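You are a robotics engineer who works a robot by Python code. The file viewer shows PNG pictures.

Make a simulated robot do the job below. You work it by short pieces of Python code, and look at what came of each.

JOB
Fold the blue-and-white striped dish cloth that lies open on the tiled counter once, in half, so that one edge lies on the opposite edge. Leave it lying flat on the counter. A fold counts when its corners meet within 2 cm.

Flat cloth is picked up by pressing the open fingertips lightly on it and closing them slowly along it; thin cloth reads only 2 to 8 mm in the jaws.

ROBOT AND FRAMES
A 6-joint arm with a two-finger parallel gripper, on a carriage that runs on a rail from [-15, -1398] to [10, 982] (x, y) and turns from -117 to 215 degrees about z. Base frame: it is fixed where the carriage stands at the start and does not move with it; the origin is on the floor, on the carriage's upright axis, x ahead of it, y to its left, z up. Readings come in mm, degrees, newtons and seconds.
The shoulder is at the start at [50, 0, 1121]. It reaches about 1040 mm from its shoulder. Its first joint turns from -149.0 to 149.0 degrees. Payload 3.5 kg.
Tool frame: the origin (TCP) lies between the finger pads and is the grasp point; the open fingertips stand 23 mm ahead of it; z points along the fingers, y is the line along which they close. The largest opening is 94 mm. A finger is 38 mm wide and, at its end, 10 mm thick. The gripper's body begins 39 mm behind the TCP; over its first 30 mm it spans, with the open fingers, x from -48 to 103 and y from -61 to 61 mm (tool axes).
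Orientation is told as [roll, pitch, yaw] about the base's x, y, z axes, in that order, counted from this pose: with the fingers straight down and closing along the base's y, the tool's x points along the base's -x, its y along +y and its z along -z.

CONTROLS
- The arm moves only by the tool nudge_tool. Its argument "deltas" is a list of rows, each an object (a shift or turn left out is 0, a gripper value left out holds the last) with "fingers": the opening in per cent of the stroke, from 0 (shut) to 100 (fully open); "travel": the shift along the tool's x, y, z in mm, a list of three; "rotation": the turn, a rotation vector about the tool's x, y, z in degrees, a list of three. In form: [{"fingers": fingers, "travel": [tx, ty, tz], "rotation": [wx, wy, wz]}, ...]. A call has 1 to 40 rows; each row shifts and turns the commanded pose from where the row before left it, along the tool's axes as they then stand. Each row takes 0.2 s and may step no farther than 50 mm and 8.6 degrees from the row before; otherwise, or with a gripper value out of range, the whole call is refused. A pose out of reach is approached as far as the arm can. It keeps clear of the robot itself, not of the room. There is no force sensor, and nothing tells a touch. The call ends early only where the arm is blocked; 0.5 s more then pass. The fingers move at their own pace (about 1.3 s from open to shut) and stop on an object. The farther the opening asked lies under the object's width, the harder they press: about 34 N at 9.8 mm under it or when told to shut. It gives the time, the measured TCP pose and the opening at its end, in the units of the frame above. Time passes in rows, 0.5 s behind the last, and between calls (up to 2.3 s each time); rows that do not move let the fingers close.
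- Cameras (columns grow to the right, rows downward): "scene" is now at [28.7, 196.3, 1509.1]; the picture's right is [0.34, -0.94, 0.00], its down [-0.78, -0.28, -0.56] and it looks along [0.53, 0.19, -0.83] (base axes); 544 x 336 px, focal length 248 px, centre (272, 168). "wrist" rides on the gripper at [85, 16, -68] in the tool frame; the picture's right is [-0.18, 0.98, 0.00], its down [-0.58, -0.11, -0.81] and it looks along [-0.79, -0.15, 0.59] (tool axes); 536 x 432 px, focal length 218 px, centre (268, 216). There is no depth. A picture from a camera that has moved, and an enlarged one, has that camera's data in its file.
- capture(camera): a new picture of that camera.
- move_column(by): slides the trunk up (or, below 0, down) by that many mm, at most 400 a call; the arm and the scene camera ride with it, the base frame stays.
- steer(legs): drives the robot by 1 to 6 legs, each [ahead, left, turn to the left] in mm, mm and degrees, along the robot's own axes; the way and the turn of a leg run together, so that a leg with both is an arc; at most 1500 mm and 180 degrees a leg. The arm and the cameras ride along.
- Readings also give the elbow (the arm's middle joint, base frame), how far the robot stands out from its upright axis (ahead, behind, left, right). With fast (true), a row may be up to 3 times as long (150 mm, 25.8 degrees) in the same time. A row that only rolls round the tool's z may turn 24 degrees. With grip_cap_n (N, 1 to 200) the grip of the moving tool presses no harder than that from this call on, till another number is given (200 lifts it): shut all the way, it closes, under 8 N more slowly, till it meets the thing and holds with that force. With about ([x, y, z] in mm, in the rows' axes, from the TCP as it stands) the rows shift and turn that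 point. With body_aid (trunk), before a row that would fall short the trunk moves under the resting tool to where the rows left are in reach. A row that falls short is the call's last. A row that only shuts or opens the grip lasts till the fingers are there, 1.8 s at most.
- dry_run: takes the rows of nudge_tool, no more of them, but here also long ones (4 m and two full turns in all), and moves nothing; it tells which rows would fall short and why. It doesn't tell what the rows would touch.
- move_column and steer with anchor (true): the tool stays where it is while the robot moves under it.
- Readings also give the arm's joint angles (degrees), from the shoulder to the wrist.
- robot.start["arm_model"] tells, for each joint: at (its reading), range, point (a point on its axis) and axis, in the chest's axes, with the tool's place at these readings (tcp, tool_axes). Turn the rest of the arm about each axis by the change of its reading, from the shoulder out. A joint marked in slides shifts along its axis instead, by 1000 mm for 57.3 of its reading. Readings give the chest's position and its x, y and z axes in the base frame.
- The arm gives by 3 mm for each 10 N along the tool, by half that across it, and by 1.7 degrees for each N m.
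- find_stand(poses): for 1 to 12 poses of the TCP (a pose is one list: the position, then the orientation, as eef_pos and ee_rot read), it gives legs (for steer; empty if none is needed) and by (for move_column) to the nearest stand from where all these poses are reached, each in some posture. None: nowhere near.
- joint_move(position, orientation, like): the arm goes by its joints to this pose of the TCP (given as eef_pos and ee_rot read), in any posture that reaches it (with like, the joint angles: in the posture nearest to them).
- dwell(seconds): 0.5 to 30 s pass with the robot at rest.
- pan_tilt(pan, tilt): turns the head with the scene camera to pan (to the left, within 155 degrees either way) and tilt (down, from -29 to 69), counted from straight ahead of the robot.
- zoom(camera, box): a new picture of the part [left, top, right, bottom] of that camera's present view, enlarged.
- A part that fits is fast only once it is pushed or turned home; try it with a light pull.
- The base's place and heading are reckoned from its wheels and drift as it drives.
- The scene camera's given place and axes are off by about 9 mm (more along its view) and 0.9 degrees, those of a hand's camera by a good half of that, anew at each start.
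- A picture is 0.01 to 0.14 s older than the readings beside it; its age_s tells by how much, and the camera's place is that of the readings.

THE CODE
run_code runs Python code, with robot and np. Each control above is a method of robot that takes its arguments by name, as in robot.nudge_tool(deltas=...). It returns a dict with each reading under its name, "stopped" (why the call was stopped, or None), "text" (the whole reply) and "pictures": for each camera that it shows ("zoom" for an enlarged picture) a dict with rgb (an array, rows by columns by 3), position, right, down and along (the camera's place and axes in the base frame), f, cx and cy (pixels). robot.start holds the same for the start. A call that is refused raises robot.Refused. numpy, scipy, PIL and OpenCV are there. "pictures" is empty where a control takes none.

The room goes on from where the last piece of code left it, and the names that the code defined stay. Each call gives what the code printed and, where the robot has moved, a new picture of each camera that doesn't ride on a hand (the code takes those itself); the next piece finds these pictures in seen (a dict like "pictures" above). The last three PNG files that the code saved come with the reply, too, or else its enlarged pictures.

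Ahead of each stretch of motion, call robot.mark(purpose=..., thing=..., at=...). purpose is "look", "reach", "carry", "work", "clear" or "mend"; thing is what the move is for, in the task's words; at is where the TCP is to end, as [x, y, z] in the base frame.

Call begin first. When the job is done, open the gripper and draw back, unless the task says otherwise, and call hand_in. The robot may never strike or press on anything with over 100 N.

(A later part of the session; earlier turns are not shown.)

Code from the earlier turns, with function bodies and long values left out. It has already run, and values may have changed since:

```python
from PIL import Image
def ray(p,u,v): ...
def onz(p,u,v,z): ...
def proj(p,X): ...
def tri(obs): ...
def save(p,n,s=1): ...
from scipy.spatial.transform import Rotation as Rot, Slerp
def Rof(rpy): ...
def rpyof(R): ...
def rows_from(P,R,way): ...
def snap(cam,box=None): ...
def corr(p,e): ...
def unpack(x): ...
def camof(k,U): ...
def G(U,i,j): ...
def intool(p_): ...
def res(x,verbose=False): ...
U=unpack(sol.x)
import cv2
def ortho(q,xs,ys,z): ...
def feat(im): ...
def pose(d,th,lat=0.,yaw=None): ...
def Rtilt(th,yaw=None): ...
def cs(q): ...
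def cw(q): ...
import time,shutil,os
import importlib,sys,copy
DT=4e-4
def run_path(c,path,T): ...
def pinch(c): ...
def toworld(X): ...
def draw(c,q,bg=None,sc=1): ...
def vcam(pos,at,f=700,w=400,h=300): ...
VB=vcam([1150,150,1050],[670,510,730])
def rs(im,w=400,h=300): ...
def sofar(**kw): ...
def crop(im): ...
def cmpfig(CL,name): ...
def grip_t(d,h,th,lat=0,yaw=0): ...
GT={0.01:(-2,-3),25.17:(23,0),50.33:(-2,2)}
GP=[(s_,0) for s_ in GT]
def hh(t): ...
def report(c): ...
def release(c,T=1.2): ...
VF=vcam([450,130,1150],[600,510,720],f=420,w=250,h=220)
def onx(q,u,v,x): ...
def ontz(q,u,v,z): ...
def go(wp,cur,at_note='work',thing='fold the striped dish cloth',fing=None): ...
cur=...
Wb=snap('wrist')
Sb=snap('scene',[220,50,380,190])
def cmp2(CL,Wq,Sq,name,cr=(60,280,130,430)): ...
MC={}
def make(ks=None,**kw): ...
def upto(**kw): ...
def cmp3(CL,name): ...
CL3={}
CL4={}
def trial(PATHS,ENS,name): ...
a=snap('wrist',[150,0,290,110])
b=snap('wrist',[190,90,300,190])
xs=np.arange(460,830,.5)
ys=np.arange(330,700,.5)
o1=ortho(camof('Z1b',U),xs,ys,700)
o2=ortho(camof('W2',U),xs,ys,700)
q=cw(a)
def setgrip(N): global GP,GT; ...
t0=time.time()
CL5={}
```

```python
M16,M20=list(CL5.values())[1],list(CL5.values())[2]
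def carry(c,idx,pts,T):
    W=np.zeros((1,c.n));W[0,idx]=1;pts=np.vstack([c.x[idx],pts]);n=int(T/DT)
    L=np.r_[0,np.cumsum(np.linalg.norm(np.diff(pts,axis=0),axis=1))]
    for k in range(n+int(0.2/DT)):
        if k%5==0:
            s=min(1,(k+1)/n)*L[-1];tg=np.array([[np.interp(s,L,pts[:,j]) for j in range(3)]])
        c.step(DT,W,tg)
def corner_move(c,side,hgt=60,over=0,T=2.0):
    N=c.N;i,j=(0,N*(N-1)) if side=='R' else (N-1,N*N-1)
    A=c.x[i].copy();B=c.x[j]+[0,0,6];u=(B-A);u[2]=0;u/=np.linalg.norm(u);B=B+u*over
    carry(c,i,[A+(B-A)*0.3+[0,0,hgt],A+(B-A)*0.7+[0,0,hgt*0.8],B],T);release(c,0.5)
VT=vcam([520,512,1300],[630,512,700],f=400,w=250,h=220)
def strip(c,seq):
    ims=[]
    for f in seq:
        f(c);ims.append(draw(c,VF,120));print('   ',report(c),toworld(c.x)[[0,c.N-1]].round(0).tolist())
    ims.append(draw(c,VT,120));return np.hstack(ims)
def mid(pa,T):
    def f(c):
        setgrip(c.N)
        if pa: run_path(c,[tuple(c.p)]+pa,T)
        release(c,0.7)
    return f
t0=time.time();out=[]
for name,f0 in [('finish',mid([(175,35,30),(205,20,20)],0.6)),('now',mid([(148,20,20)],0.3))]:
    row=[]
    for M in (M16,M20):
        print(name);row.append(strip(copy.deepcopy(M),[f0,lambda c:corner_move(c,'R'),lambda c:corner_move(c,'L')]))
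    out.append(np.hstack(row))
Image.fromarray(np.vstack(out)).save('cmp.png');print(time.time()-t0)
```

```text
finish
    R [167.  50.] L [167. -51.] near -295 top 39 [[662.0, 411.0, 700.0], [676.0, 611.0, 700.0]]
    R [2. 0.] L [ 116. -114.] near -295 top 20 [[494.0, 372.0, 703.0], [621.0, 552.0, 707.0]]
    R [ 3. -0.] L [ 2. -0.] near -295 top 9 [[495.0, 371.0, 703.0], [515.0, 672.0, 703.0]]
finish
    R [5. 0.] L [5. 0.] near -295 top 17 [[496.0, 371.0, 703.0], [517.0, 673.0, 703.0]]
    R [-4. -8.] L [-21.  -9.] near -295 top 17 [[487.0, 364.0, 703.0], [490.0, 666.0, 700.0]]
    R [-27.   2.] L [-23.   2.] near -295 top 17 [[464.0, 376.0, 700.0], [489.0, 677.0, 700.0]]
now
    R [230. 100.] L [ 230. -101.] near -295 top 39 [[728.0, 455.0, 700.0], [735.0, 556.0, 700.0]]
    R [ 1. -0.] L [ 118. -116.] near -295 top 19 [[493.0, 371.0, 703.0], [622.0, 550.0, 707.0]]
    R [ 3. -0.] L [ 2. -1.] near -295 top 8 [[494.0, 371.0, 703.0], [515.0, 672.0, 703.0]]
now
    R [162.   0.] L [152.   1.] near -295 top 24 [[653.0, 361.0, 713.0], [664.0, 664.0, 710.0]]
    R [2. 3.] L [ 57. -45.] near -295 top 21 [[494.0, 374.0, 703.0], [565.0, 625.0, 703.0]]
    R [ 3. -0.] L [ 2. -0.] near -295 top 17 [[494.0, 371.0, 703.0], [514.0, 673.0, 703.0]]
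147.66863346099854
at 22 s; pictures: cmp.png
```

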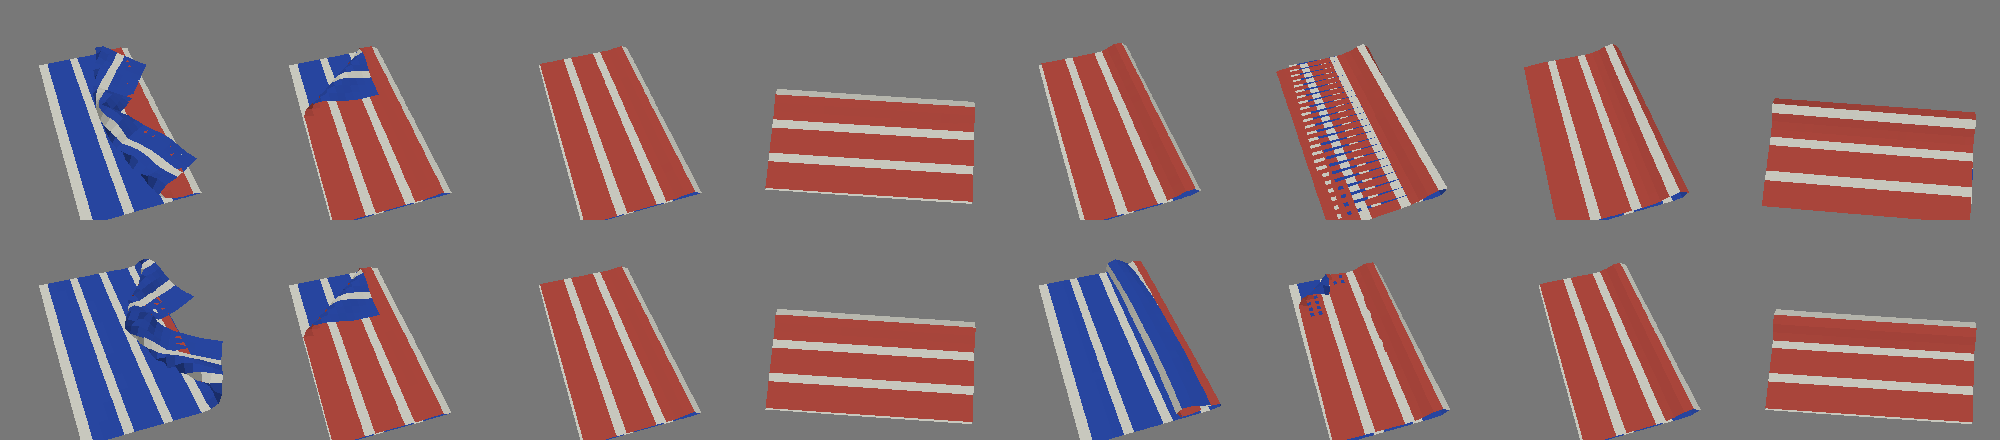

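```python
import scipy.sparse as sp
def samples(c):
    if not hasattr(c,'Sm'):
        m=len(c.E);A=sp.csr_matrix((np.full(2*m,.5),(np.r_[np.arange(m),np.arange(m)],np.r_[c.E[:,0],c.E[:,1]])),shape=(m,c.n))
        c.Sm=sp.vstack([sp.identity(c.n),A]).tocsr();c.SmT=c.Sm.T.tocsr()
    return c.Sm
def toolR(th,yaw=0):
    t=np.radians(th);zt=np.array([np.sin(t),0,-np.cos(t)]);yt=np.array([-np.cos(t),0,-np.sin(t)])
    return Rot.from_euler('z',yaw,degrees=True).as_matrix()@np.array([np.cross(yt,zt),yt,zt]).T
def run_f(c,path,T,muf=1.0):
    # path rows: X, Y, h of the tips' centre, tilt, yaw, opening
    path=np.array(path,float);n=int(T/DT);S=samples(c);prev=None
    for k in range(n):
        if k%5==0:
            s=(k+1)/n*(len(path)-1);i=min(int(s),len(path)-2);p_=path[i]+(path[i+1]-path[i])*(s-i);R=toolR(p_[3],p_[4])
            dp=(path[i+1]-path[i])*(len(path)-1)/T
            L=(S@c.x-p_[:3])@R;act=np.nonzero((abs(L[:,0])<26)&(L[:,2]<7)&(abs(abs(L[:,1])-p_[5]/2-5)<13))[0];Sa_=S[act];St=Sa_.T.tocsr()
        def ext(z):
            if not len(act): return 0
            L=(Sa_@z.x-p_[:3])@R;sg=np.sign(L[:,1]);Q=np.c_[abs(L[:,0])-17,abs(abs(L[:,1])-p_[5]/2-5)-3,L[:,2]+2]
            nn=np.maximum(Q,0);ds=np.linalg.norm(nn,axis=1);ins=ds==0
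            nn[ins,Q[ins].argmax(1)]=1;ds[ins]=Q[ins].max(1);nn/=np.linalg.norm(nn,axis=1)[:,None]
            nn*=np.c_[np.sign(L[:,0]),sg*np.sign(abs(L[:,1])-p_[5]/2-5),np.ones(len(L))];nn=nn@R.T
            rv=Sa_@z.v-dp[:3]-np.outer(sg,R[:,1])*dp[5]/2;vn=(rv*nn).sum(1);fn=np.where(ds<3,np.maximum(0,6e4*(3-ds)-80*vn),0)
            vt=rv-vn[:,None]*nn;s_=np.linalg.norm(vt,axis=1)+1e-9
            return St@(nn*fn[:,None]-vt*np.minimum(muf*fn/s_,500)[:,None])
        c.step(DT,ext=ext)
    c.q=path[-1]
def finish(pa,T,after):
    def f1(c):
        setgrip(c.N);run_path(c,[tuple(c.p)]+pa,T);run_path(c,[c.p,c.p],0.2);d,h,th=c.p
        q=np.array([-29-d,0,h,th,0,5.]);q1=q.copy();q1[5]=after[0];run_f(c,[q,q1],after[0]/72+0.01)
    def f2(c):
        q=c.q;pts=[q]+[np.array([q[0]-dx,0,h_,t_,0,q[5]]) for dx,h_,t_ in after[1]]
        run_f(c,pts,after[2]);release(c,0.6)
    return [f1,f2]
M18=upto(Lb=18,ke=1e6,diag=2,N=21)
VAR={'wide up':finish([(175,35,30),(205,20,20)],0.6,(80,[(0,90,20)],0.6)),
'sweep':finish([(175,28,25),(205,10,0)],0.6,(50,[(50,10,0),(100,10,0),(110,60,0)],1.2))}
def runvar(VAR,MS,name='cmp.png'):
    out=[]
    for n,seq in VAR.items():
        row=[]
        for M in MS: print(n);row.append(strip(copy.deepcopy(M),seq)[:,:250*len(seq)])
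        im=np.ascontiguousarray(np.hstack(row));cv2.putText(im,n,(5,20),0,0.6,(255,255,0),2);out.append(im)
    Image.fromarray(np.vstack(out)).save(name)
t0=time.time();runvar(VAR,(M16,M18,M20));print(time.time()-t0)
```

```text
wide up
    R [164.  32.] L [164. -32.] near -295 top 39 [[657.0, 392.0, 700.0], [673.0, 630.0, 700.0]]
    R [163.  29.] L [163. -29.] near -295 top 39 [[656.0, 389.0, 700.0], [673.0, 633.0, 700.0]]
wide up
    R [83.  0.] L [83. -0.] near -295 top 17 [[575.0, 366.0, 706.0], [595.0, 667.0, 706.0]]
    R [84.  0.] L [84. -0.] near -295 top 17 [[576.0, 366.0, 706.0], [596.0, 667.0, 706.0]]
wide up
    R [85.  0.] L [85. -0.] near -295 top 19 [[576.0, 366.0, 706.0], [597.0, 667.0, 706.0]]
    R [86.  0.] L [86. -0.] near -295 top 19 [[577.0, 366.0, 706.0], [598.0, 667.0, 706.0]]
sweep
    R [168.  43.] L [164. -31.] near -295 top 38 [[662.0, 403.0, 700.0], [674.0, 631.0, 710.0]]
    R [142.  34.] L [135. -28.] near -295 top 26 [[636.0, 396.0, 709.0], [645.0, 636.0, 709.0]]
sweep
    R [93.  1.] L [102.  -3.] near -295 top 18 [[585.0, 366.0, 706.0], [614.0, 663.0, 706.0]]
    R [10.  0.] L [10.  0.] near -295 top 14 [[501.0, 371.0, 703.0], [522.0, 673.0, 703.0]]
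sweep
    R [83.  1.] L [83. -0.] near -295 top 19 [[575.0, 367.0, 710.0], [595.0, 667.0, 710.0]]
    R [ 9. -0.] L [9. 0.] near -295 top 16 [[500.0, 371.0, 703.0], [521.0, 673.0, 703.0]]
111.7021164894104
at 22 s; pictures: cmp.png
```

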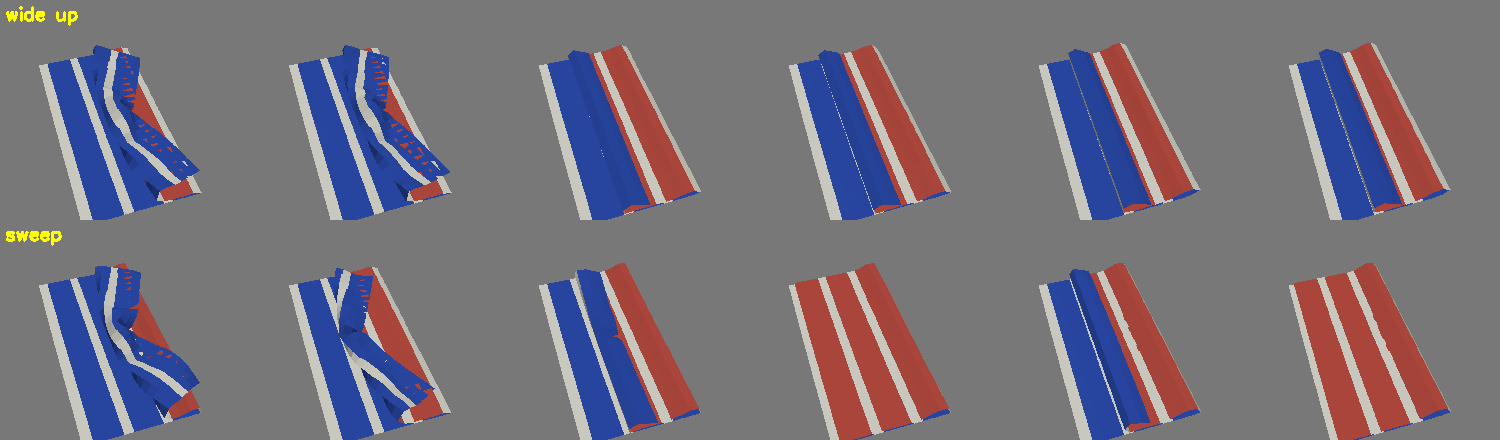

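```python
wp=[(158,31.5,-0.3),(168,28,-0.6),(177,24,-0.9),(186,19,-1.2),(194,13,-1.5),(201,6.5,-1.5),(205,0,-1.5)]
r_=go(wp,cur)
if r_: last=r_;cur=wp[-1]
Wc=snap('wrist'); save(Wc,'w.png',2)
Sc=snap('scene',[235,70,375,170]); save(Sc,'s.png',2)
```

```text
t: 24.0
eef_pos: [563.3, 517.3, 732.7]
ee_rot: [0.0, 0.4, 86.1]
grip_width: 2.4
joint angles: [-29.1, 0.0, 5.7, 4.8, -0.3, -90.1, -57.2]
elbow: [474.1, 470.0, 904.2]
joints allow a turn about the tool's z of: [230.0, -110.0]
trunk travel left (down, up): [-431.0, 539.0]
robot x, y, heading: [4.1, 240.9, -0.3]
stands out: [610.0, 219.0, 956.0, 1846.0]
chest position: [2.4, 237.5, 905.8]
chest axes: [[1.0, -0.004, 0.0], [0.004, 1.0, 0.0], [0.0, 0.0, 1.0]]
head pan, tilt: [19.7, 56.0] None [562.7 516.7 733.9]
at 24 s; pictures: scene, w.png, s.png
```

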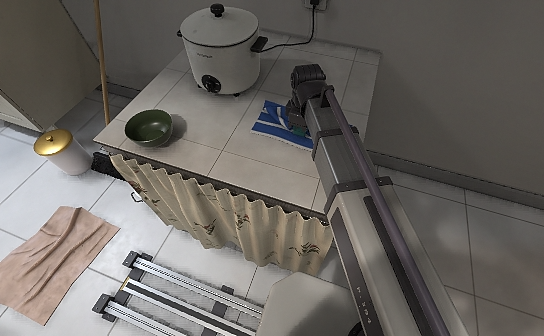

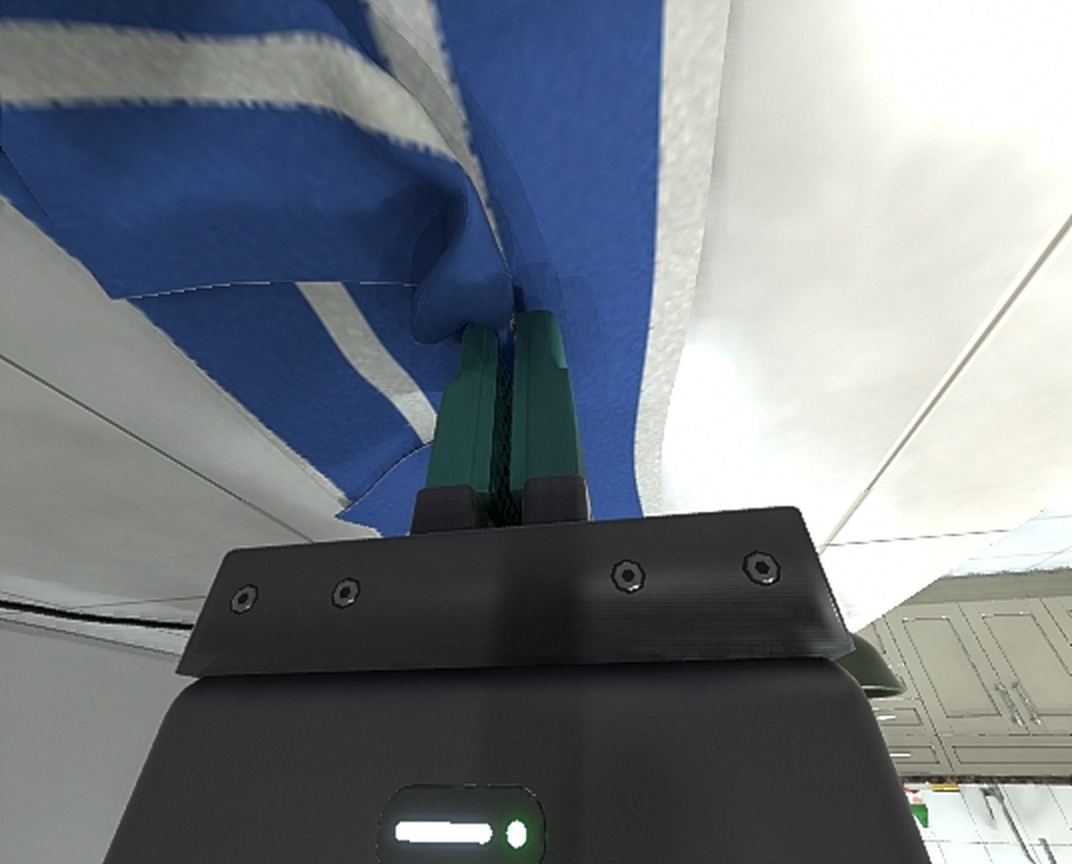

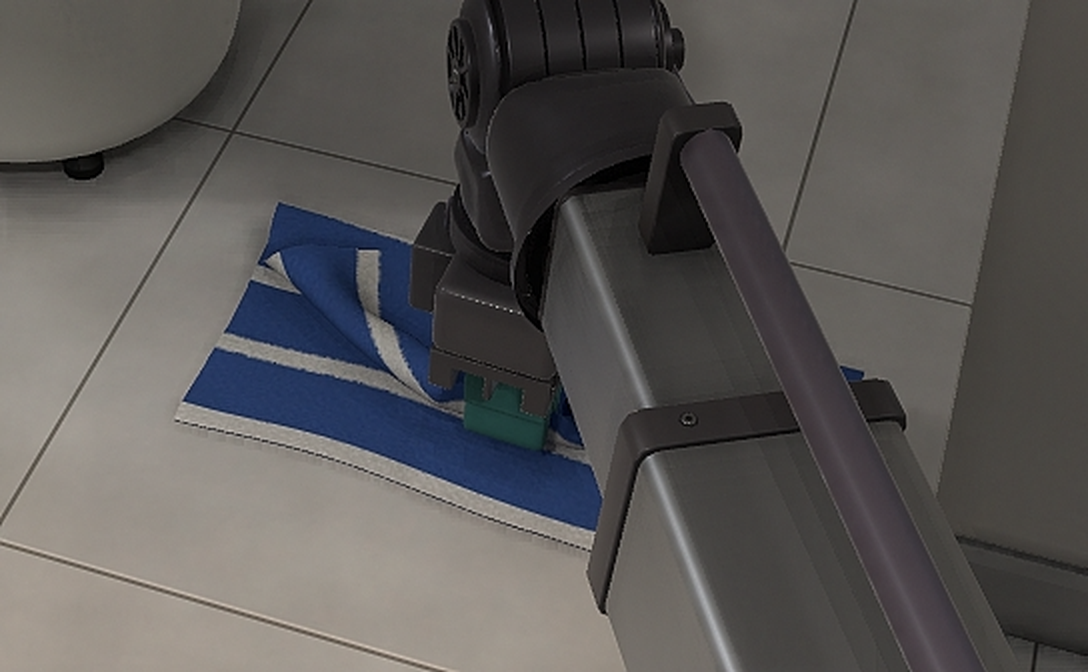

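```python
def topview(q,z=705,x0=470,x1=730,y0=330,y1=710,res=0.35,grid=True):
    # picture: up = +x (far), left = +y
    xs=np.arange(x0,x1,res);ys=np.arange(y0,y1,res)
    im=ortho(q,xs,ys,z);im=np.ascontiguousarray(im.transpose(1,0,2)[::-1,::-1])
    im=np.clip(im.astype(float)*1.35,0,255).astype(np.uint8)
    if grid:
        for x in range(int(np.ceil(x0/20))*20,int(x1),20):
            v=int(round((xs[-1]-x)/res));cv2.line(im,(0,v),(8,v),(255,255,0),1);cv2.putText(im,str(x),(10,v+4),0,0.4,(255,255,0),1)
            for y in range(int(np.ceil(y0/20))*20,int(y1),20): cv2.circle(im,(int(round((ys[-1]-y)/res)),v),1,(255,160,0),-1)
        for y in range(int(np.ceil(y0/20))*20,int(y1),20):
            u=int(round((ys[-1]-y)/res));cv2.putText(im,str(y),(u-12,12),0,0.4,(255,255,0),1)
    return im
Image.fromarray(topview(cs(Sc))).save('a.png');Image.fromarray(topview(cw(Wc),707)).save('b.png')
c_=snap('scene',[255,92,305,132]); save(c_,'c.png',2)
```

```text
at 24 s; pictures: a.png, b.png, c.png
```

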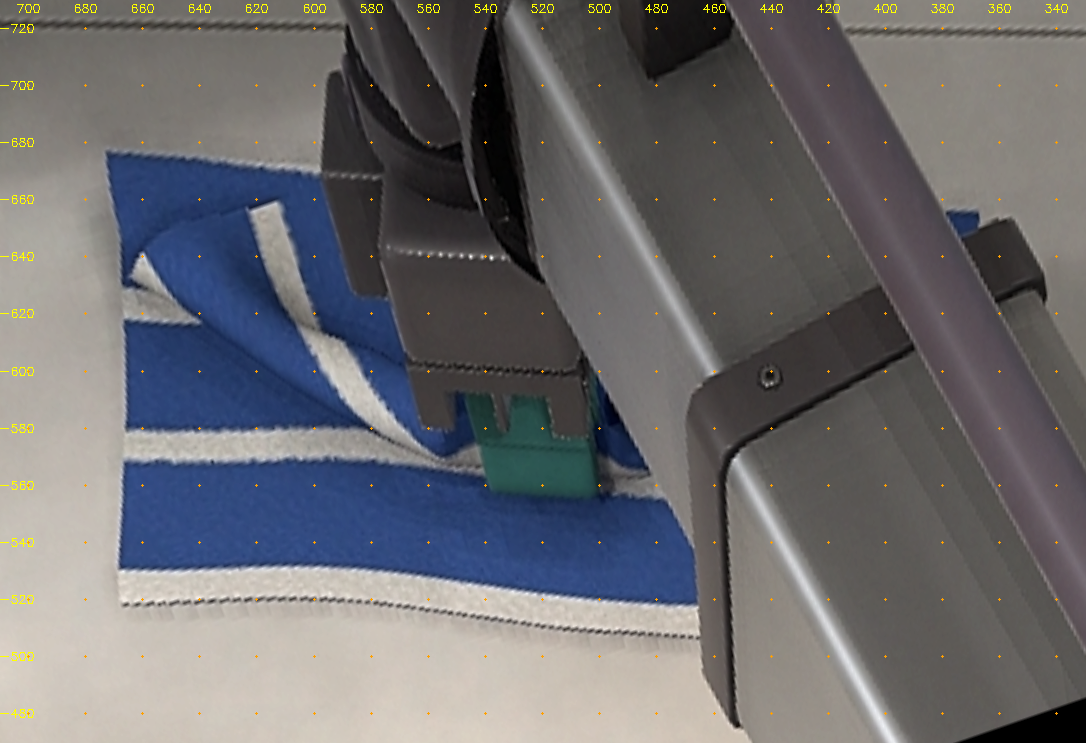

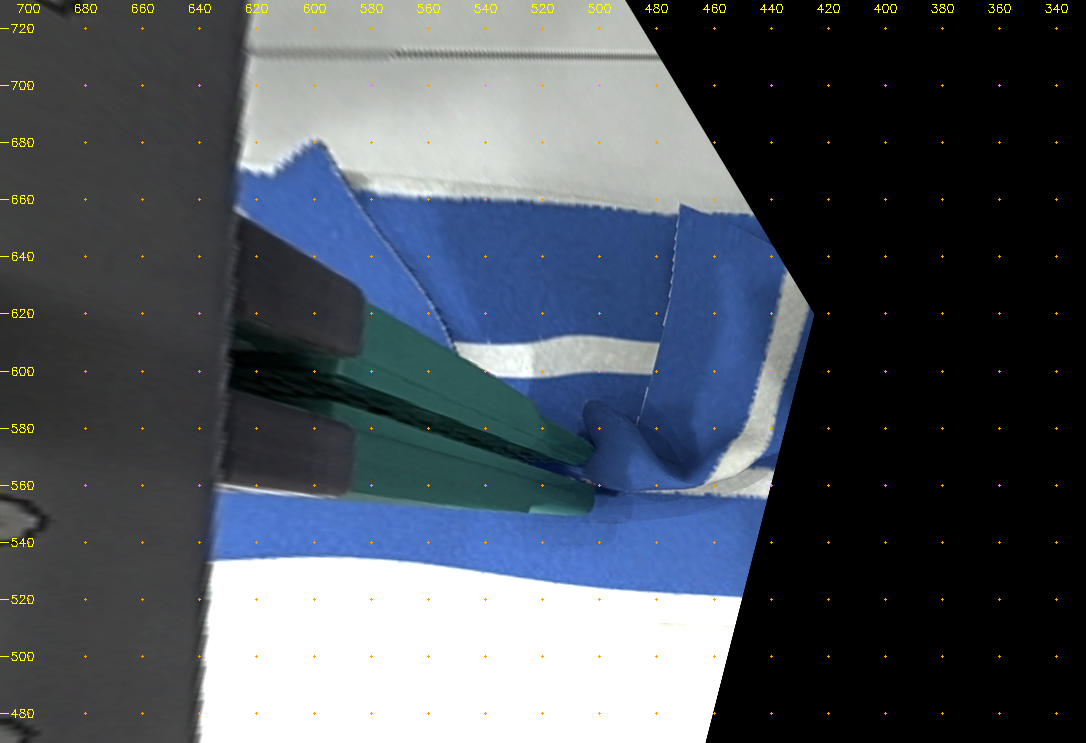

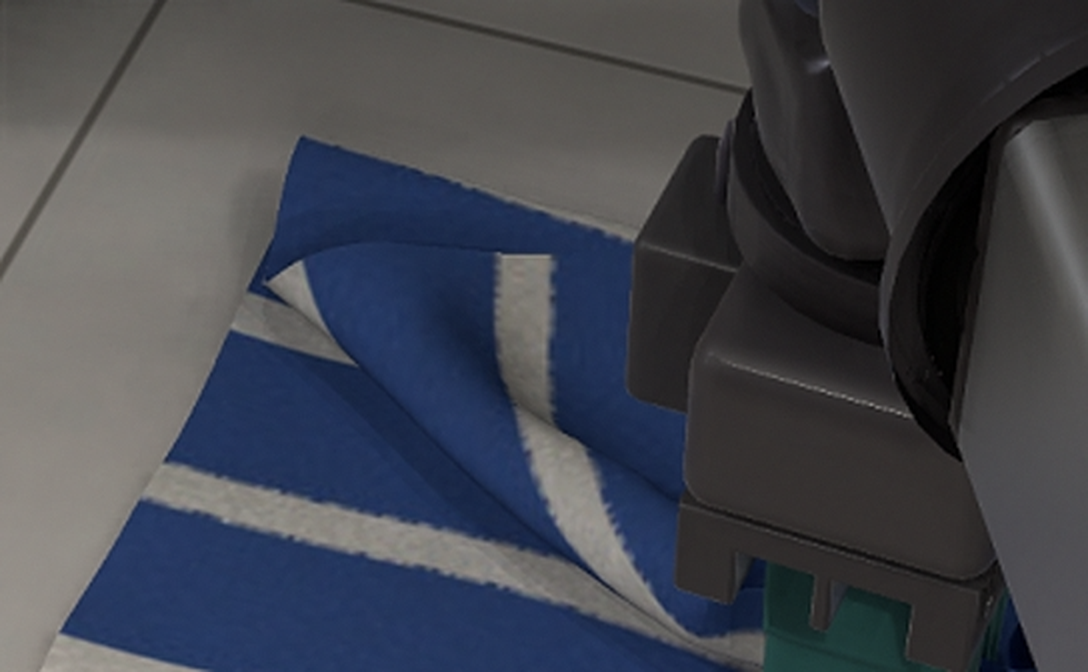

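```python
wpc=[w_[:2] for w_ in wp]
def make(ks=None,quad=False,**kw):
    c=MC['Cloth' if quad else 'Cloth2'](**kw)
    if ks is not None: c.ke=np.where(c.l0>1.2*c.h,ks,c.ke)
    return c
def setgrip(N):
    global GT,GP
    if N==13: GT={0.01:(-2,-3),25.17:(23,0),50.33:(-2,2)}
    elif N==15: GT={21.57:(17,-1),43.14:(7,2)}
    elif N==17: GT={18.87:(14,-2),37.75:(14,2)}
    elif N==21: GT={15.1:(8,-2),30.2:(22,0),45.3:(7,2)}
    elif N==19: GT={16.78:(6,-2),33.56:(20,0),50.33:(3,2)}
    GP=[(s_,0) for s_ in GT]
def uptoc(**kw):
    c=upto(**kw);c.xb=c.x.copy()
    run_path(c,[tuple(c.p)]+[(d_,hh(t_),t_) for d_,t_ in wpc],1.2);run_path(c,[c.p,c.p],0.4);return c
def cmp4(CL,name):
    cp=lambda im: rs(im[60:280,130:430],400,300);cq=lambda im: rs(im[70:290,60:360],400,300)
    tiles=[np.hstack([rs(Wb['rgb']),cp(Sb['rgb']),rs(Wc['rgb']),cq(Sc['rgb']),np.zeros((300,400,3),np.uint8)])]
    for k,c in CL.items():
        c2=copy.copy(c);c2.x=c.xb
        im=np.ascontiguousarray(np.hstack([rs(draw(c2,cw(Wb),120)),cp(draw(c2,cs(Sb),120)),rs(draw(c,cw(Wc),120)),cq(draw(c,cs(Sc),120)),draw(c,VB,120)]))
        cv2.putText(im,str(k),(5,290),0,0.6,(255,255,0),2);tiles.append(im)
    Image.fromarray(np.vstack(tiles)).save(name)
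t0=time.time();CL6={}
for kw in [dict(Lb=17,ke=1e6,diag=2,N=21,quad=True),dict(Lb=21,ke=1e6,diag=2,N=21,quad=True),dict(Lb=20,ke=1e6,diag=2,N=17,quad=True),dict(Lb=24,ke=1e6,diag=2,N=17,quad=True),dict(Lb=15,ke=1e6,diag=2,N=21)]:
    CL6[str(kw)]=uptoc(**kw)
cmp4(CL6,'cmp.png');print(time.time()-t0)
for k,c in CL6.items(): print(k,toworld(c.xb)[[0,c.N-1]].round(0).tolist(),toworld(c.x)[[0,c.N-1]].round(0).tolist())
```

```text
112.56260514259338
{'Lb': 17, 'ke': 1000000.0, 'diag': 2, 'N': 21, 'quad': True} [[704.0, 428.0, 700.0], [717.0, 587.0, 700.0]] [[668.0, 420.0, 702.0], [690.0, 581.0, 700.0]]
{'Lb': 21, 'ke': 1000000.0, 'diag': 2, 'N': 21, 'quad': True} [[723.0, 458.0, 700.0], [729.0, 556.0, 700.0]] [[610.0, 375.0, 706.0], [628.0, 655.0, 706.0]]
{'Lb': 20, 'ke': 1000000.0, 'diag': 2, 'N': 17, 'quad': True} [[668.0, 390.0, 700.0], [684.0, 631.0, 700.0]] [[609.0, 376.0, 714.0], [628.0, 653.0, 714.0]]
{'Lb': 24, 'ke': 1000000.0, 'diag': 2, 'N': 17, 'quad': True} [[691.0, 399.0, 700.0], [706.0, 619.0, 700.0]] [[611.0, 379.0, 700.0], [630.0, 649.0, 700.0]]
{'Lb': 15, 'ke': 1000000.0, 'diag': 2, 'N': 21} [[708.0, 433.0, 700.0], [718.0, 583.0, 700.0]] [[668.0, 432.0, 700.0], [679.0, 589.0, 700.0]]
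at 24 s; pictures: cmp.png
```

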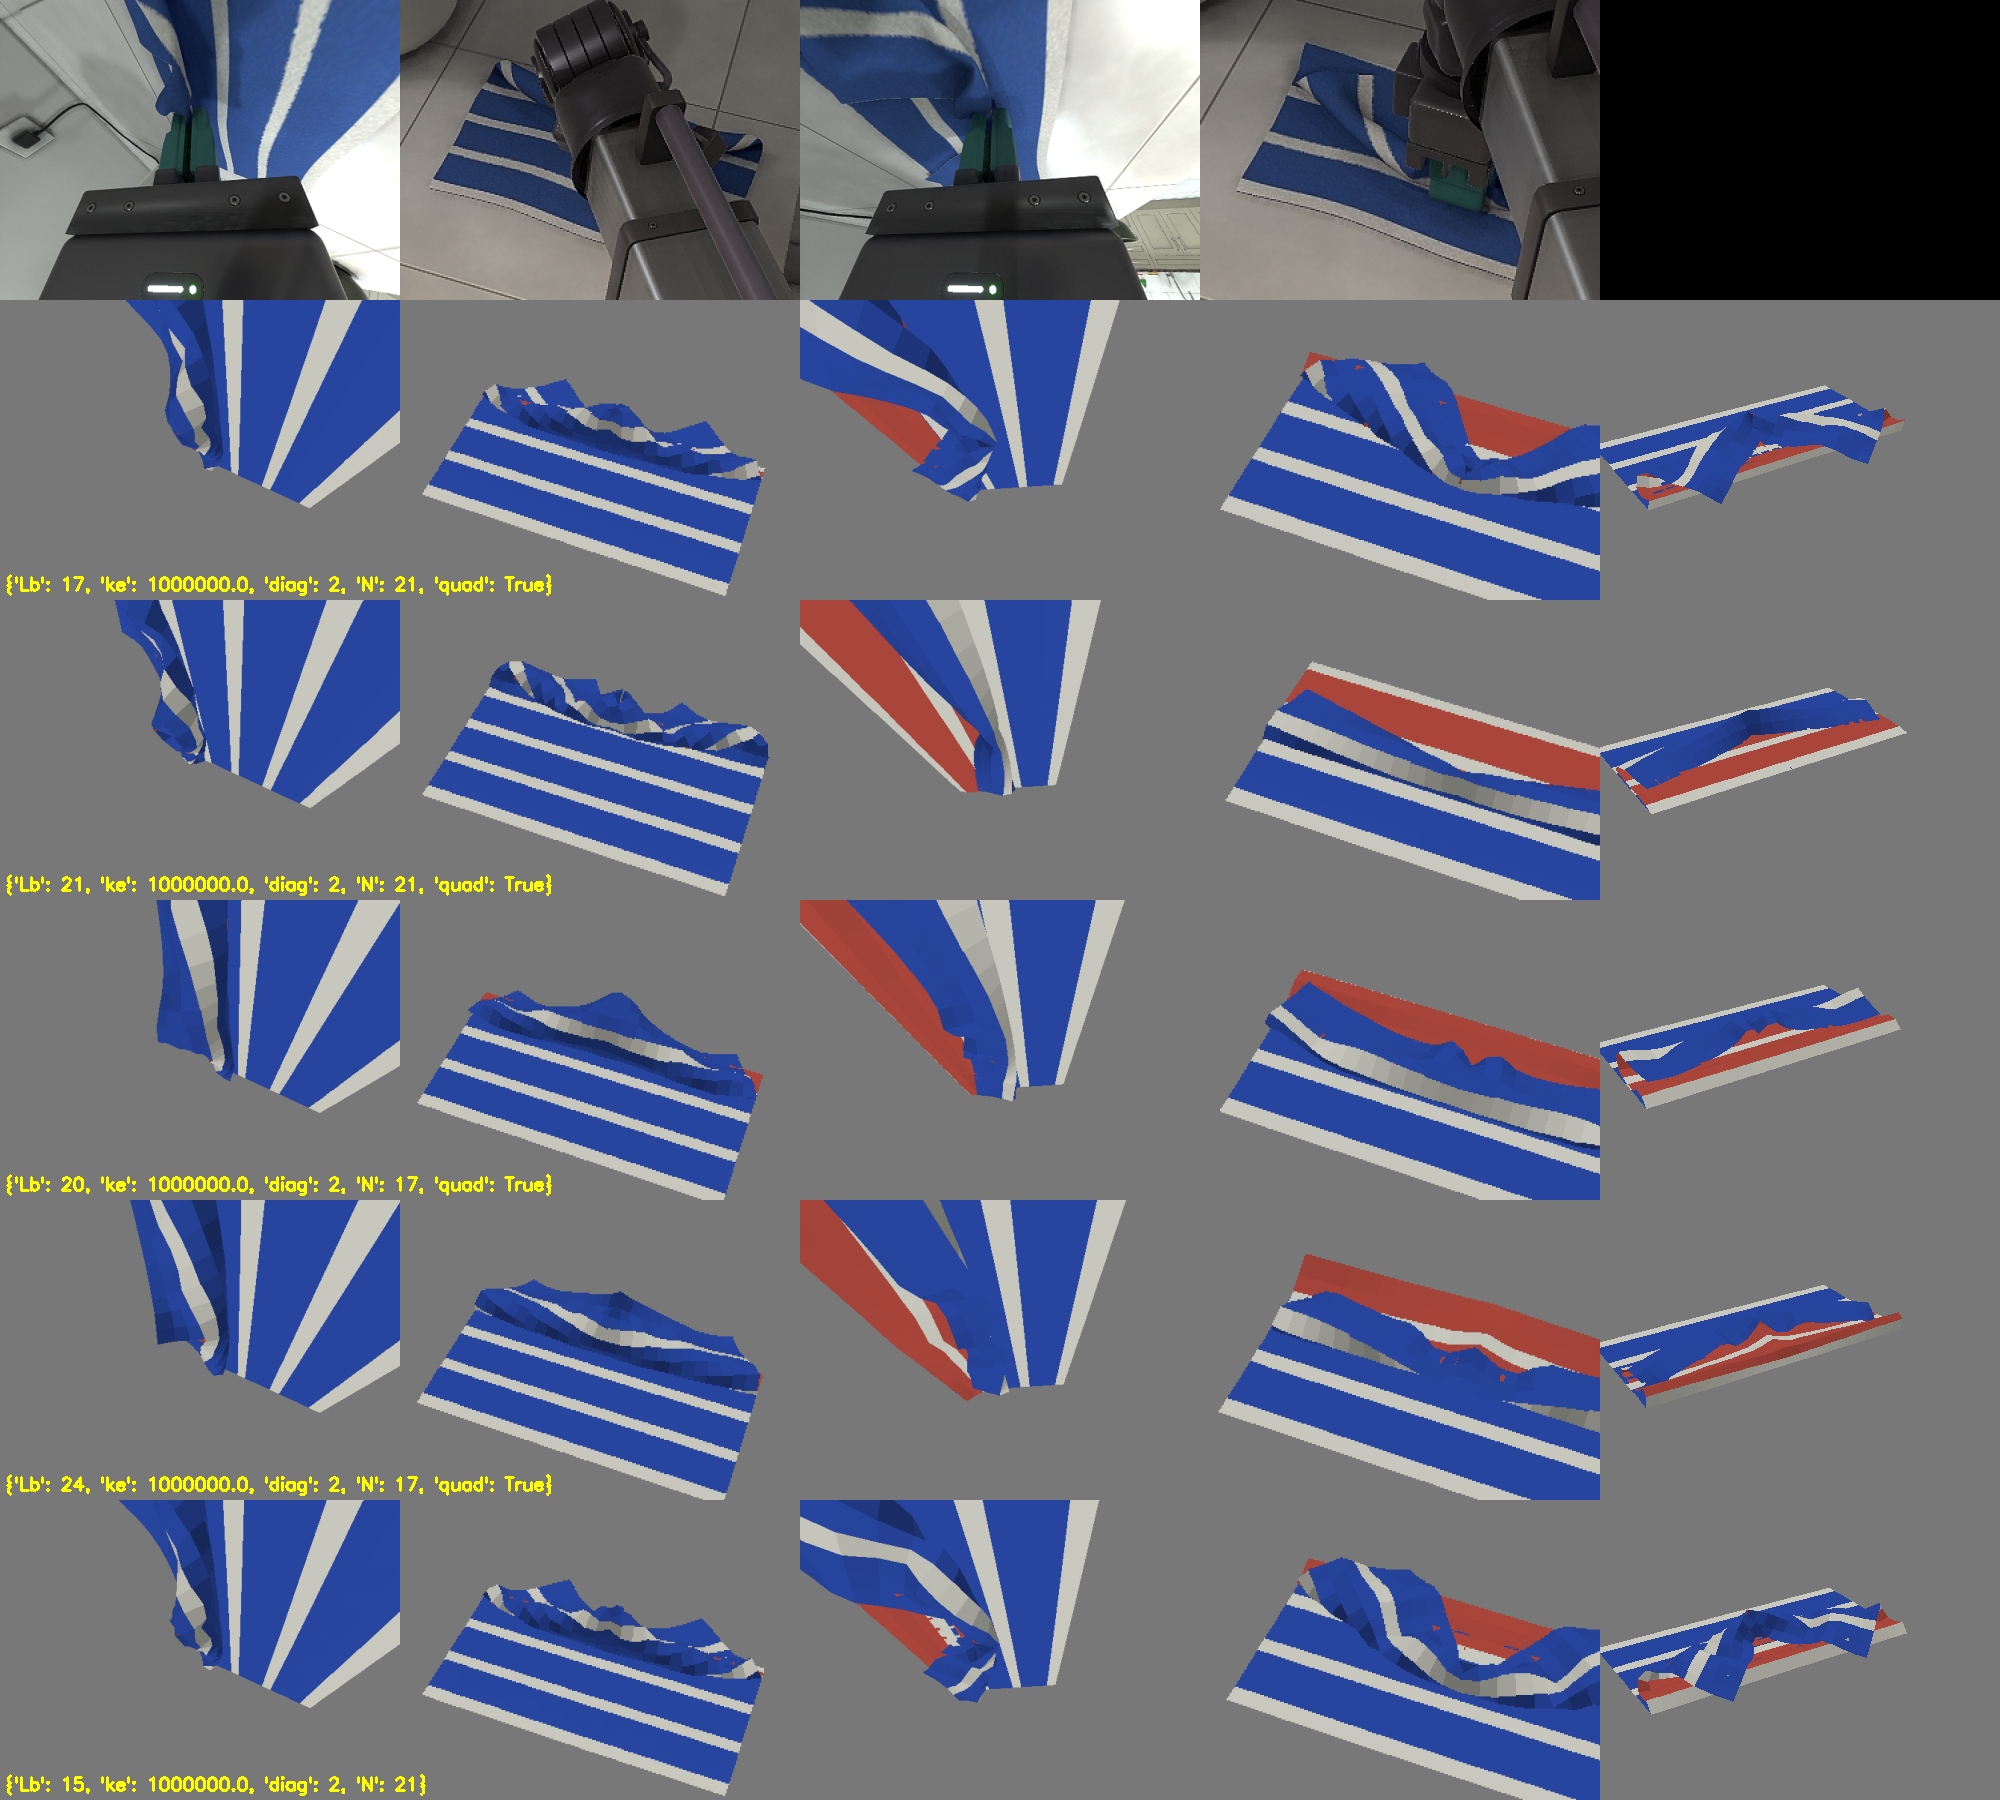

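```python
MQ,MA=list(CL6.values())[0],list(CL6.values())[4]
def opn(w,h=None):
    def f(c):
        d,h0,th=c.p;q=np.array([-29-d,0,h0,th,0,5.]);q1=q.copy();q1[5]=w;run_f(c,[q,q1],w/72+0.01)
        if h is not None: q2=q1.copy();q2[2]=h;run_f(c,[q1,q2],0.2)
    return f
def stroke(pts,speed=120,start=None,settle=0.3):
    def f(c):
        P=[c.q if start is None else np.array(start,float)]+[np.array(p_,float) for p_ in pts]
        for a_,b_ in zip(P[:-1],P[1:]): run_f(c,[a_,b_],max(0.1,np.linalg.norm(b_[:3]-a_[:3])/speed,abs(b_[5]-a_[5])/72))
        if settle: run_f(c,[c.q,c.q],settle)
    return f
def lift(c): stroke([np.r_[c.q[:2],70,c.q[3:]]],speed=200)(c)
def seqs(*fs):
    def f(c):
        for g in fs: g(c)
    return f
VAR={'fwd+lat':[seqs(opn(50,6),stroke([(-300,0,6,0,0,50)])),stroke([(-296,170,6,0,0,50)]),seqs(lift,stroke([(-296,0,6,0,0,50),(-296,-170,6,0,0,50)],start=(-296,0,50,0,0,50)),lift)],
'diag':[seqs(opn(50,6),stroke([(-262,0,6,0,0,50)])),stroke([(-315,165,6,0,0,50)]),seqs(lift,stroke([(-262,10,6,0,0,50),(-315,-165,6,0,0,50)],start=(-262,10,50,0,0,50)),lift)]}
t0=time.time();runvar(VAR,(MQ,MA));print(time.time()-t0)
```

```text
fwd+lat
    R [155.  24.] L [206. -94.] near -304 top 26 [[640.0, 386.0, 706.0], [702.0, 566.0, 700.0]]
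    R [155.  24.] L [207. -92.] near -304 top 26 [[640.0, 385.0, 706.0], [704.0, 567.0, 700.0]]
    R [155.  24.] L [207. -92.] near -304 top 26 [[640.0, 385.0, 706.0], [704.0, 567.0, 700.0]]
fwd+lat
    R [135.  33.] L [135. -33.] near -295 top 25 [[629.0, 396.0, 708.0], [645.0, 631.0, 708.0]]
    R [135.  34.] L [135. -34.] near -295 top 25 [[630.0, 396.0, 709.0], [646.0, 630.0, 709.0]]
    R [135.  34.] L [135. -34.] near -295 top 25 [[630.0, 396.0, 709.0], [646.0, 630.0, 709.0]]
diag
    R [127.   9.] L [201. -98.] near -304 top 25 [[611.0, 372.0, 706.0], [697.0, 563.0, 700.0]]
    R [121.   7.] L [205. -96.] near -304 top 26 [[605.0, 370.0, 706.0], [702.0, 564.0, 700.0]]
    R [90.  0.] L [ 201. -105.] near -304 top 25 [[574.0, 366.0, 706.0], [697.0, 555.0, 700.0]]
diag
    R [140.  29.] L [140. -29.] near -295 top 29 [[634.0, 391.0, 708.0], [651.0, 634.0, 708.0]]
    R [117.   6.] L [84.  4.] near -295 top 18 [[609.0, 370.0, 706.0], [597.0, 671.0, 703.0]]
    R [89.  0.] L [89. -1.] near -295 top 12 [[582.0, 366.0, 706.0], [602.0, 666.0, 703.0]]
137.08364391326904
at 24 s; pictures: cmp.png
```

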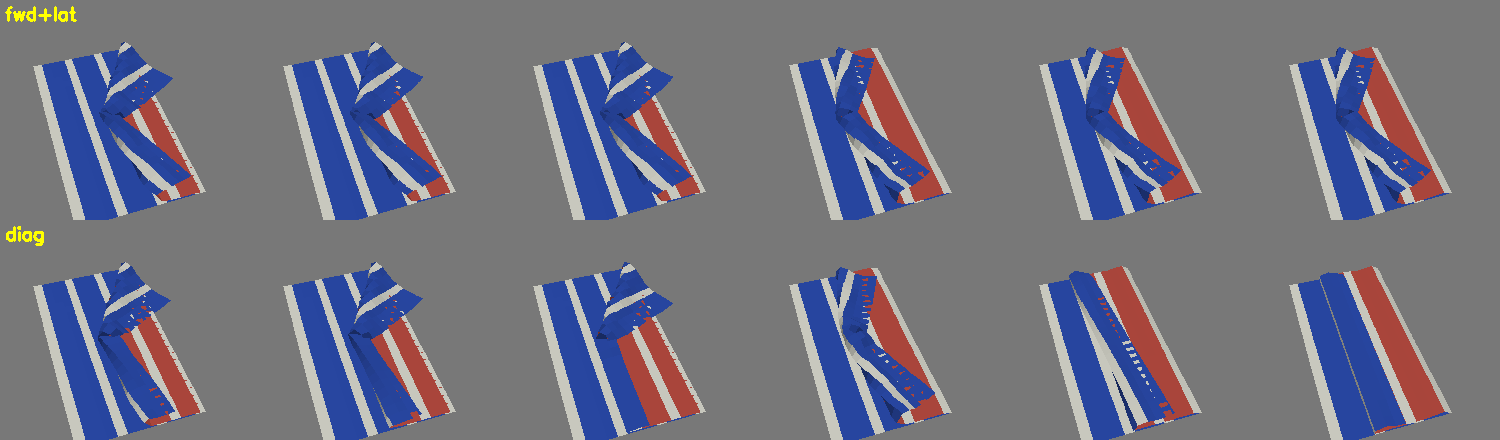

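```python
def back(pa,T):
    def f(c):
        setgrip(c.N)
        if pa: run_path(c,[tuple(c.p)]+pa,T)
        opn(50)(c);lift(c)
    return f
def cm(side,h,via=0.):
    def f(c):
        N=c.N;i,j=(0,N*(N-1)) if side=='R' else (N-1,N*N-1)
        A=c.x[i].copy();B=c.x[j]+[0,0,6];o=np.array([0,via*(1 if side=='L' else -1),0])
        carry(c,i,[A+(B-A)*0.12+[0,0,h]+o*0.5,A+(B-A)*0.5+[0,0,h]+o,A+(B-A)*0.88+[0,0,h]+o*0.3,B],1.8);release(c,0.3)
    return f
VAR={'none':[back([],0),cm('L',25)],
'back60':[back([(175,28,25),(145,28,25)],0.6),cm('L',25)],
'back150':[back([(175,45,35),(110,70,46),(50,28,25)],1.3),cm('L',25)]}
t0=time.time();runvar(VAR,(MQ,MA));print(time.time()-t0)
```

```text
none
    R [155.  13.] L [210. -69.] near -304 top 38 [[639.0, 375.0, 706.0], [708.0, 591.0, 700.0]]
    R [120. 122.] L [0. 1.] near -304 top 7 [[612.0, 485.0, 706.0], [502.0, 674.0, 703.0]]
none
    R [153.  26.] L [153. -26.] near -295 top 35 [[647.0, 387.0, 703.0], [664.0, 637.0, 703.0]]
    R [36. 40.] L [ 1. -0.] near -295 top 34 [[531.0, 409.0, 734.0], [514.0, 673.0, 703.0]]
back60
    R [186.  11.] L [217. -39.] near -304 top 33 [[670.0, 370.0, 700.0], [717.0, 620.0, 700.0]]
    R [145. 122.] L [0. 0.] near -304 top 24 [[637.0, 483.0, 706.0], [502.0, 674.0, 703.0]]
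back60
    R [186.  24.] L [186. -24.] near -295 top 30 [[680.0, 382.0, 700.0], [697.0, 637.0, 700.0]]
    R [147. 109.] L [ 1. -0.] near -295 top 24 [[647.0, 471.0, 710.0], [514.0, 673.0, 703.0]]
back150
    R [225.  59.] L [219. -83.] near -304 top 33 [[712.0, 416.0, 700.0], [716.0, 576.0, 700.0]]
    R [194.  94.] L [26. -4.] near -308 top 26 [[686.0, 453.0, 700.0], [518.0, 669.0, 712.0]]
back150
    R [235.  57.] L [235. -57.] near -295 top 49 [[730.0, 412.0, 700.0], [743.0, 601.0, 700.0]]
    R [209. 108.] L [ 1. -8.] near -295 top 30 [[708.0, 465.0, 700.0], [513.0, 665.0, 703.0]]
131.32664346694946
at 24 s; pictures: cmp.png
```

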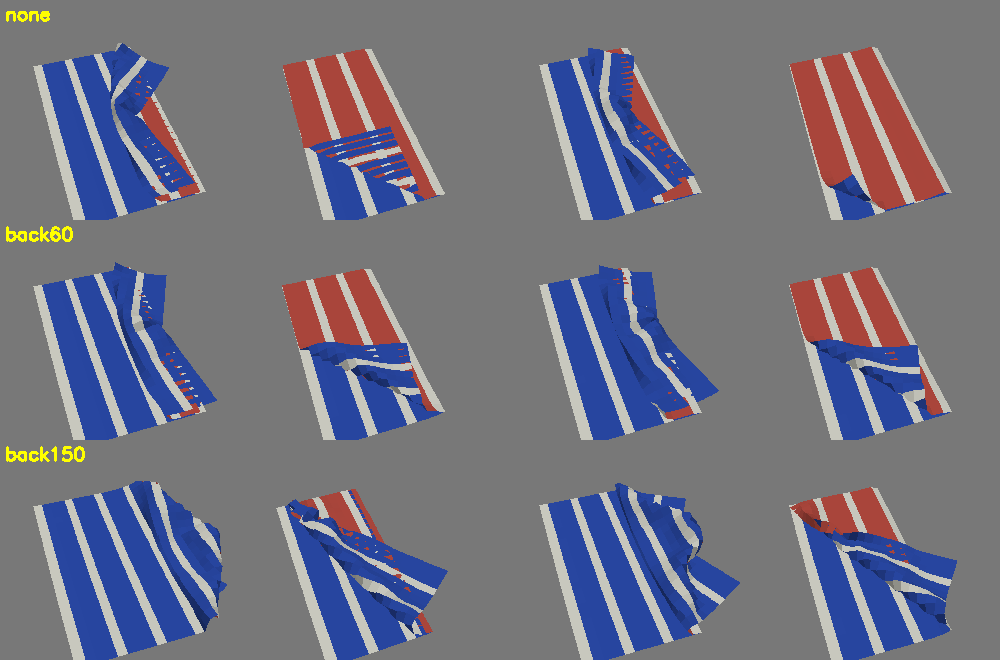

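```python
robot.mark(purpose='clear', thing='middle of the cloth edge', at=[563,517,814])
last=robot.nudge_tool(deltas=[{'fingers':48}]); print(last['text'])
Wd0=snap('wrist'); save(Wd0,'w0.png',2)
last=robot.move_column(by=80); print(last['text'])
Wd=snap('wrist'); save(Wd,'w.png',2)
Sd=snap('scene',[235,85,375,185]); save(Sd,'s.png',2)
```

```text
t: 25.1
eef_pos: [563.3, 517.4, 732.7]
ee_rot: [0.0, 0.1, 86.1]
grip_width: 45.0
joint angles: [-29.1, 0.0, 5.7, 4.8, 0.0, -90.1, -57.2]
elbow: [477.5, 471.8, 904.6]
joints allow a turn about the tool's z of: [230.0, -110.0]
trunk travel left (down, up): [-431.0, 539.0]
robot x, y, heading: [4.1, 240.9, -0.3]
stands out: [610.0, 219.0, 956.0, 1846.0]
chest position: [2.4, 237.5, 905.8]
chest axes: [[1.0, -0.004, 0.0], [0.004, 1.0, 0.0], [0.0, 0.0, 1.0]]
head pan, tilt: [19.7, 56.0]
t: 26.6
eef_pos: [563.2, 517.6, 814.1]
ee_rot: [0.0, 0.1, 86.1]
grip_width: 45.0
joint angles: [-29.1, 0.0, 5.7, 4.8, 0.0, -90.0, -57.2]
elbow: [478.3, 468.1, 984.3]
trunk travel left (down, up): [-511.0, 459.0]
robot x, y, heading: [4.1, 240.9, -0.3]
stands out: [610.0, 219.0, 956.0, 1846.0]
chest position: [2.5, 236.9, 984.8]
chest axes: [[1.0, -0.004, 0.0], [0.004, 1.0, 0.0], [0.0, 0.0, 1.0]]
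head pan, tilt: [19.7, 56.0]
at 27 s; pictures: scene, w0.png, w.png, s.png
```

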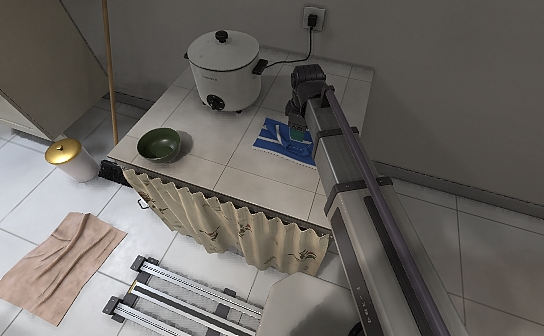

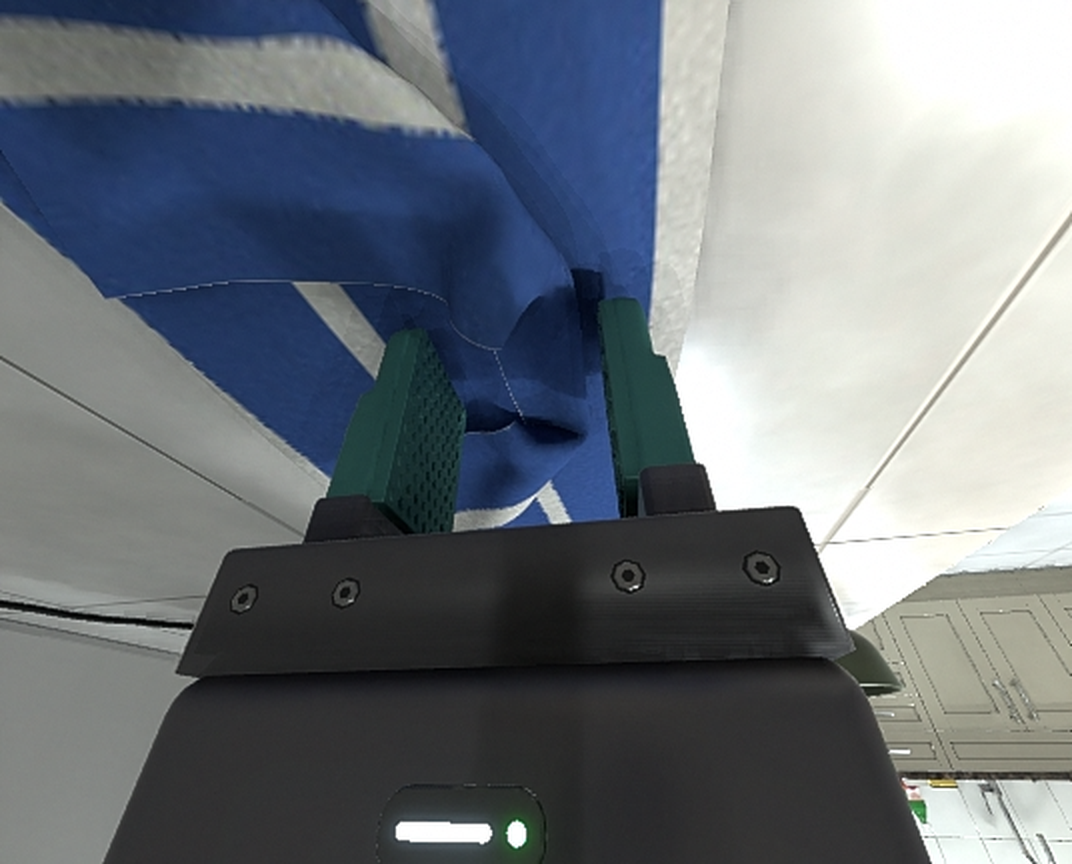

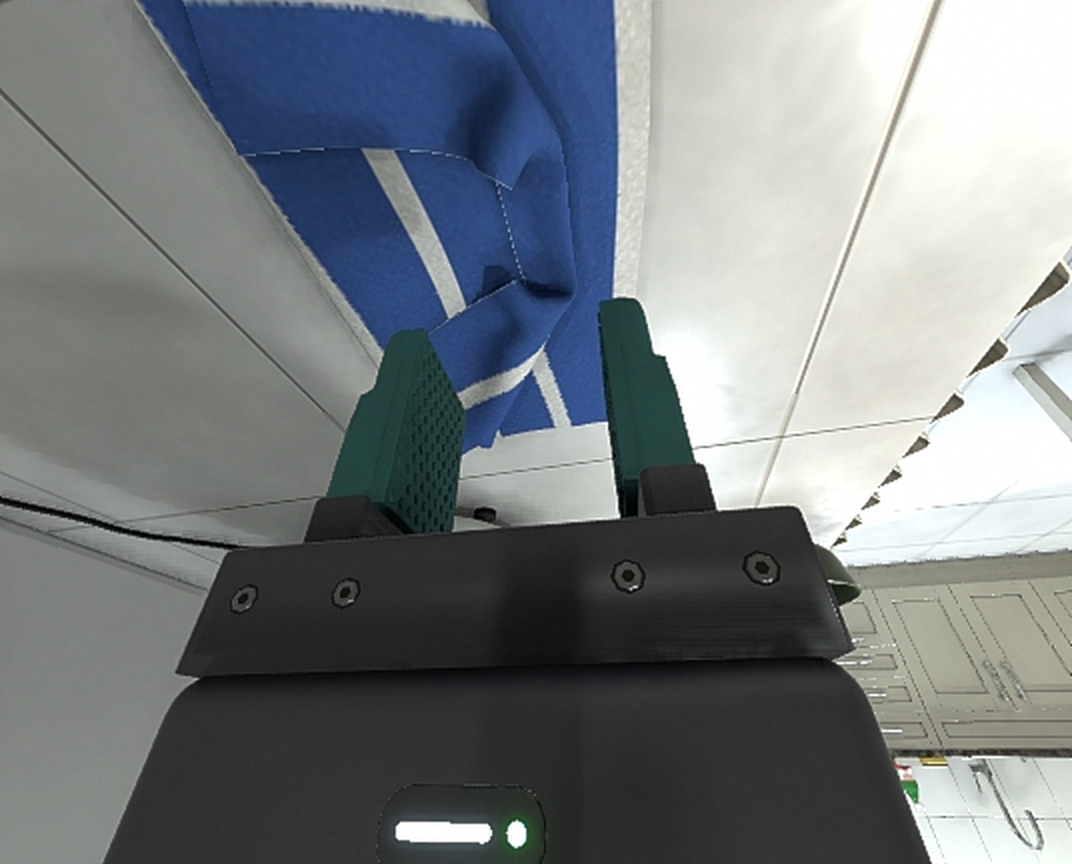

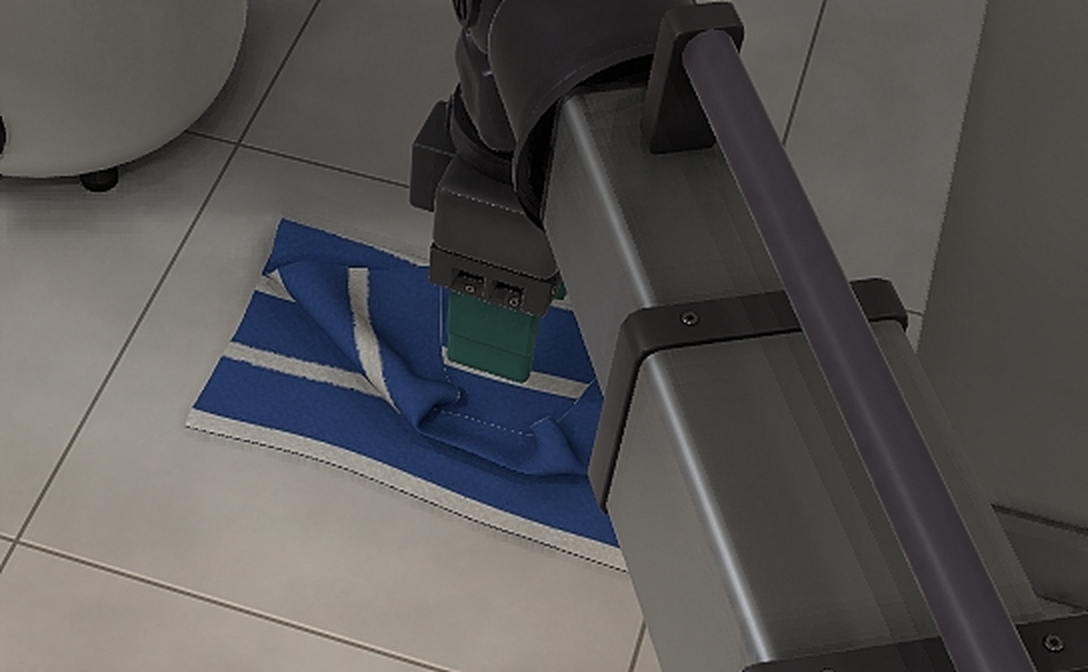

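```python
Wd1=snap('wrist',[50,0,340,232]); save(Wd1,'c.png',2)
Image.fromarray(topview(cs(Sd))).save('a.png');Image.fromarray(topview(cw(Wd1),706)).save('b.png')
```

```text
at 27 s; pictures: c.png, a.png, b.png
```

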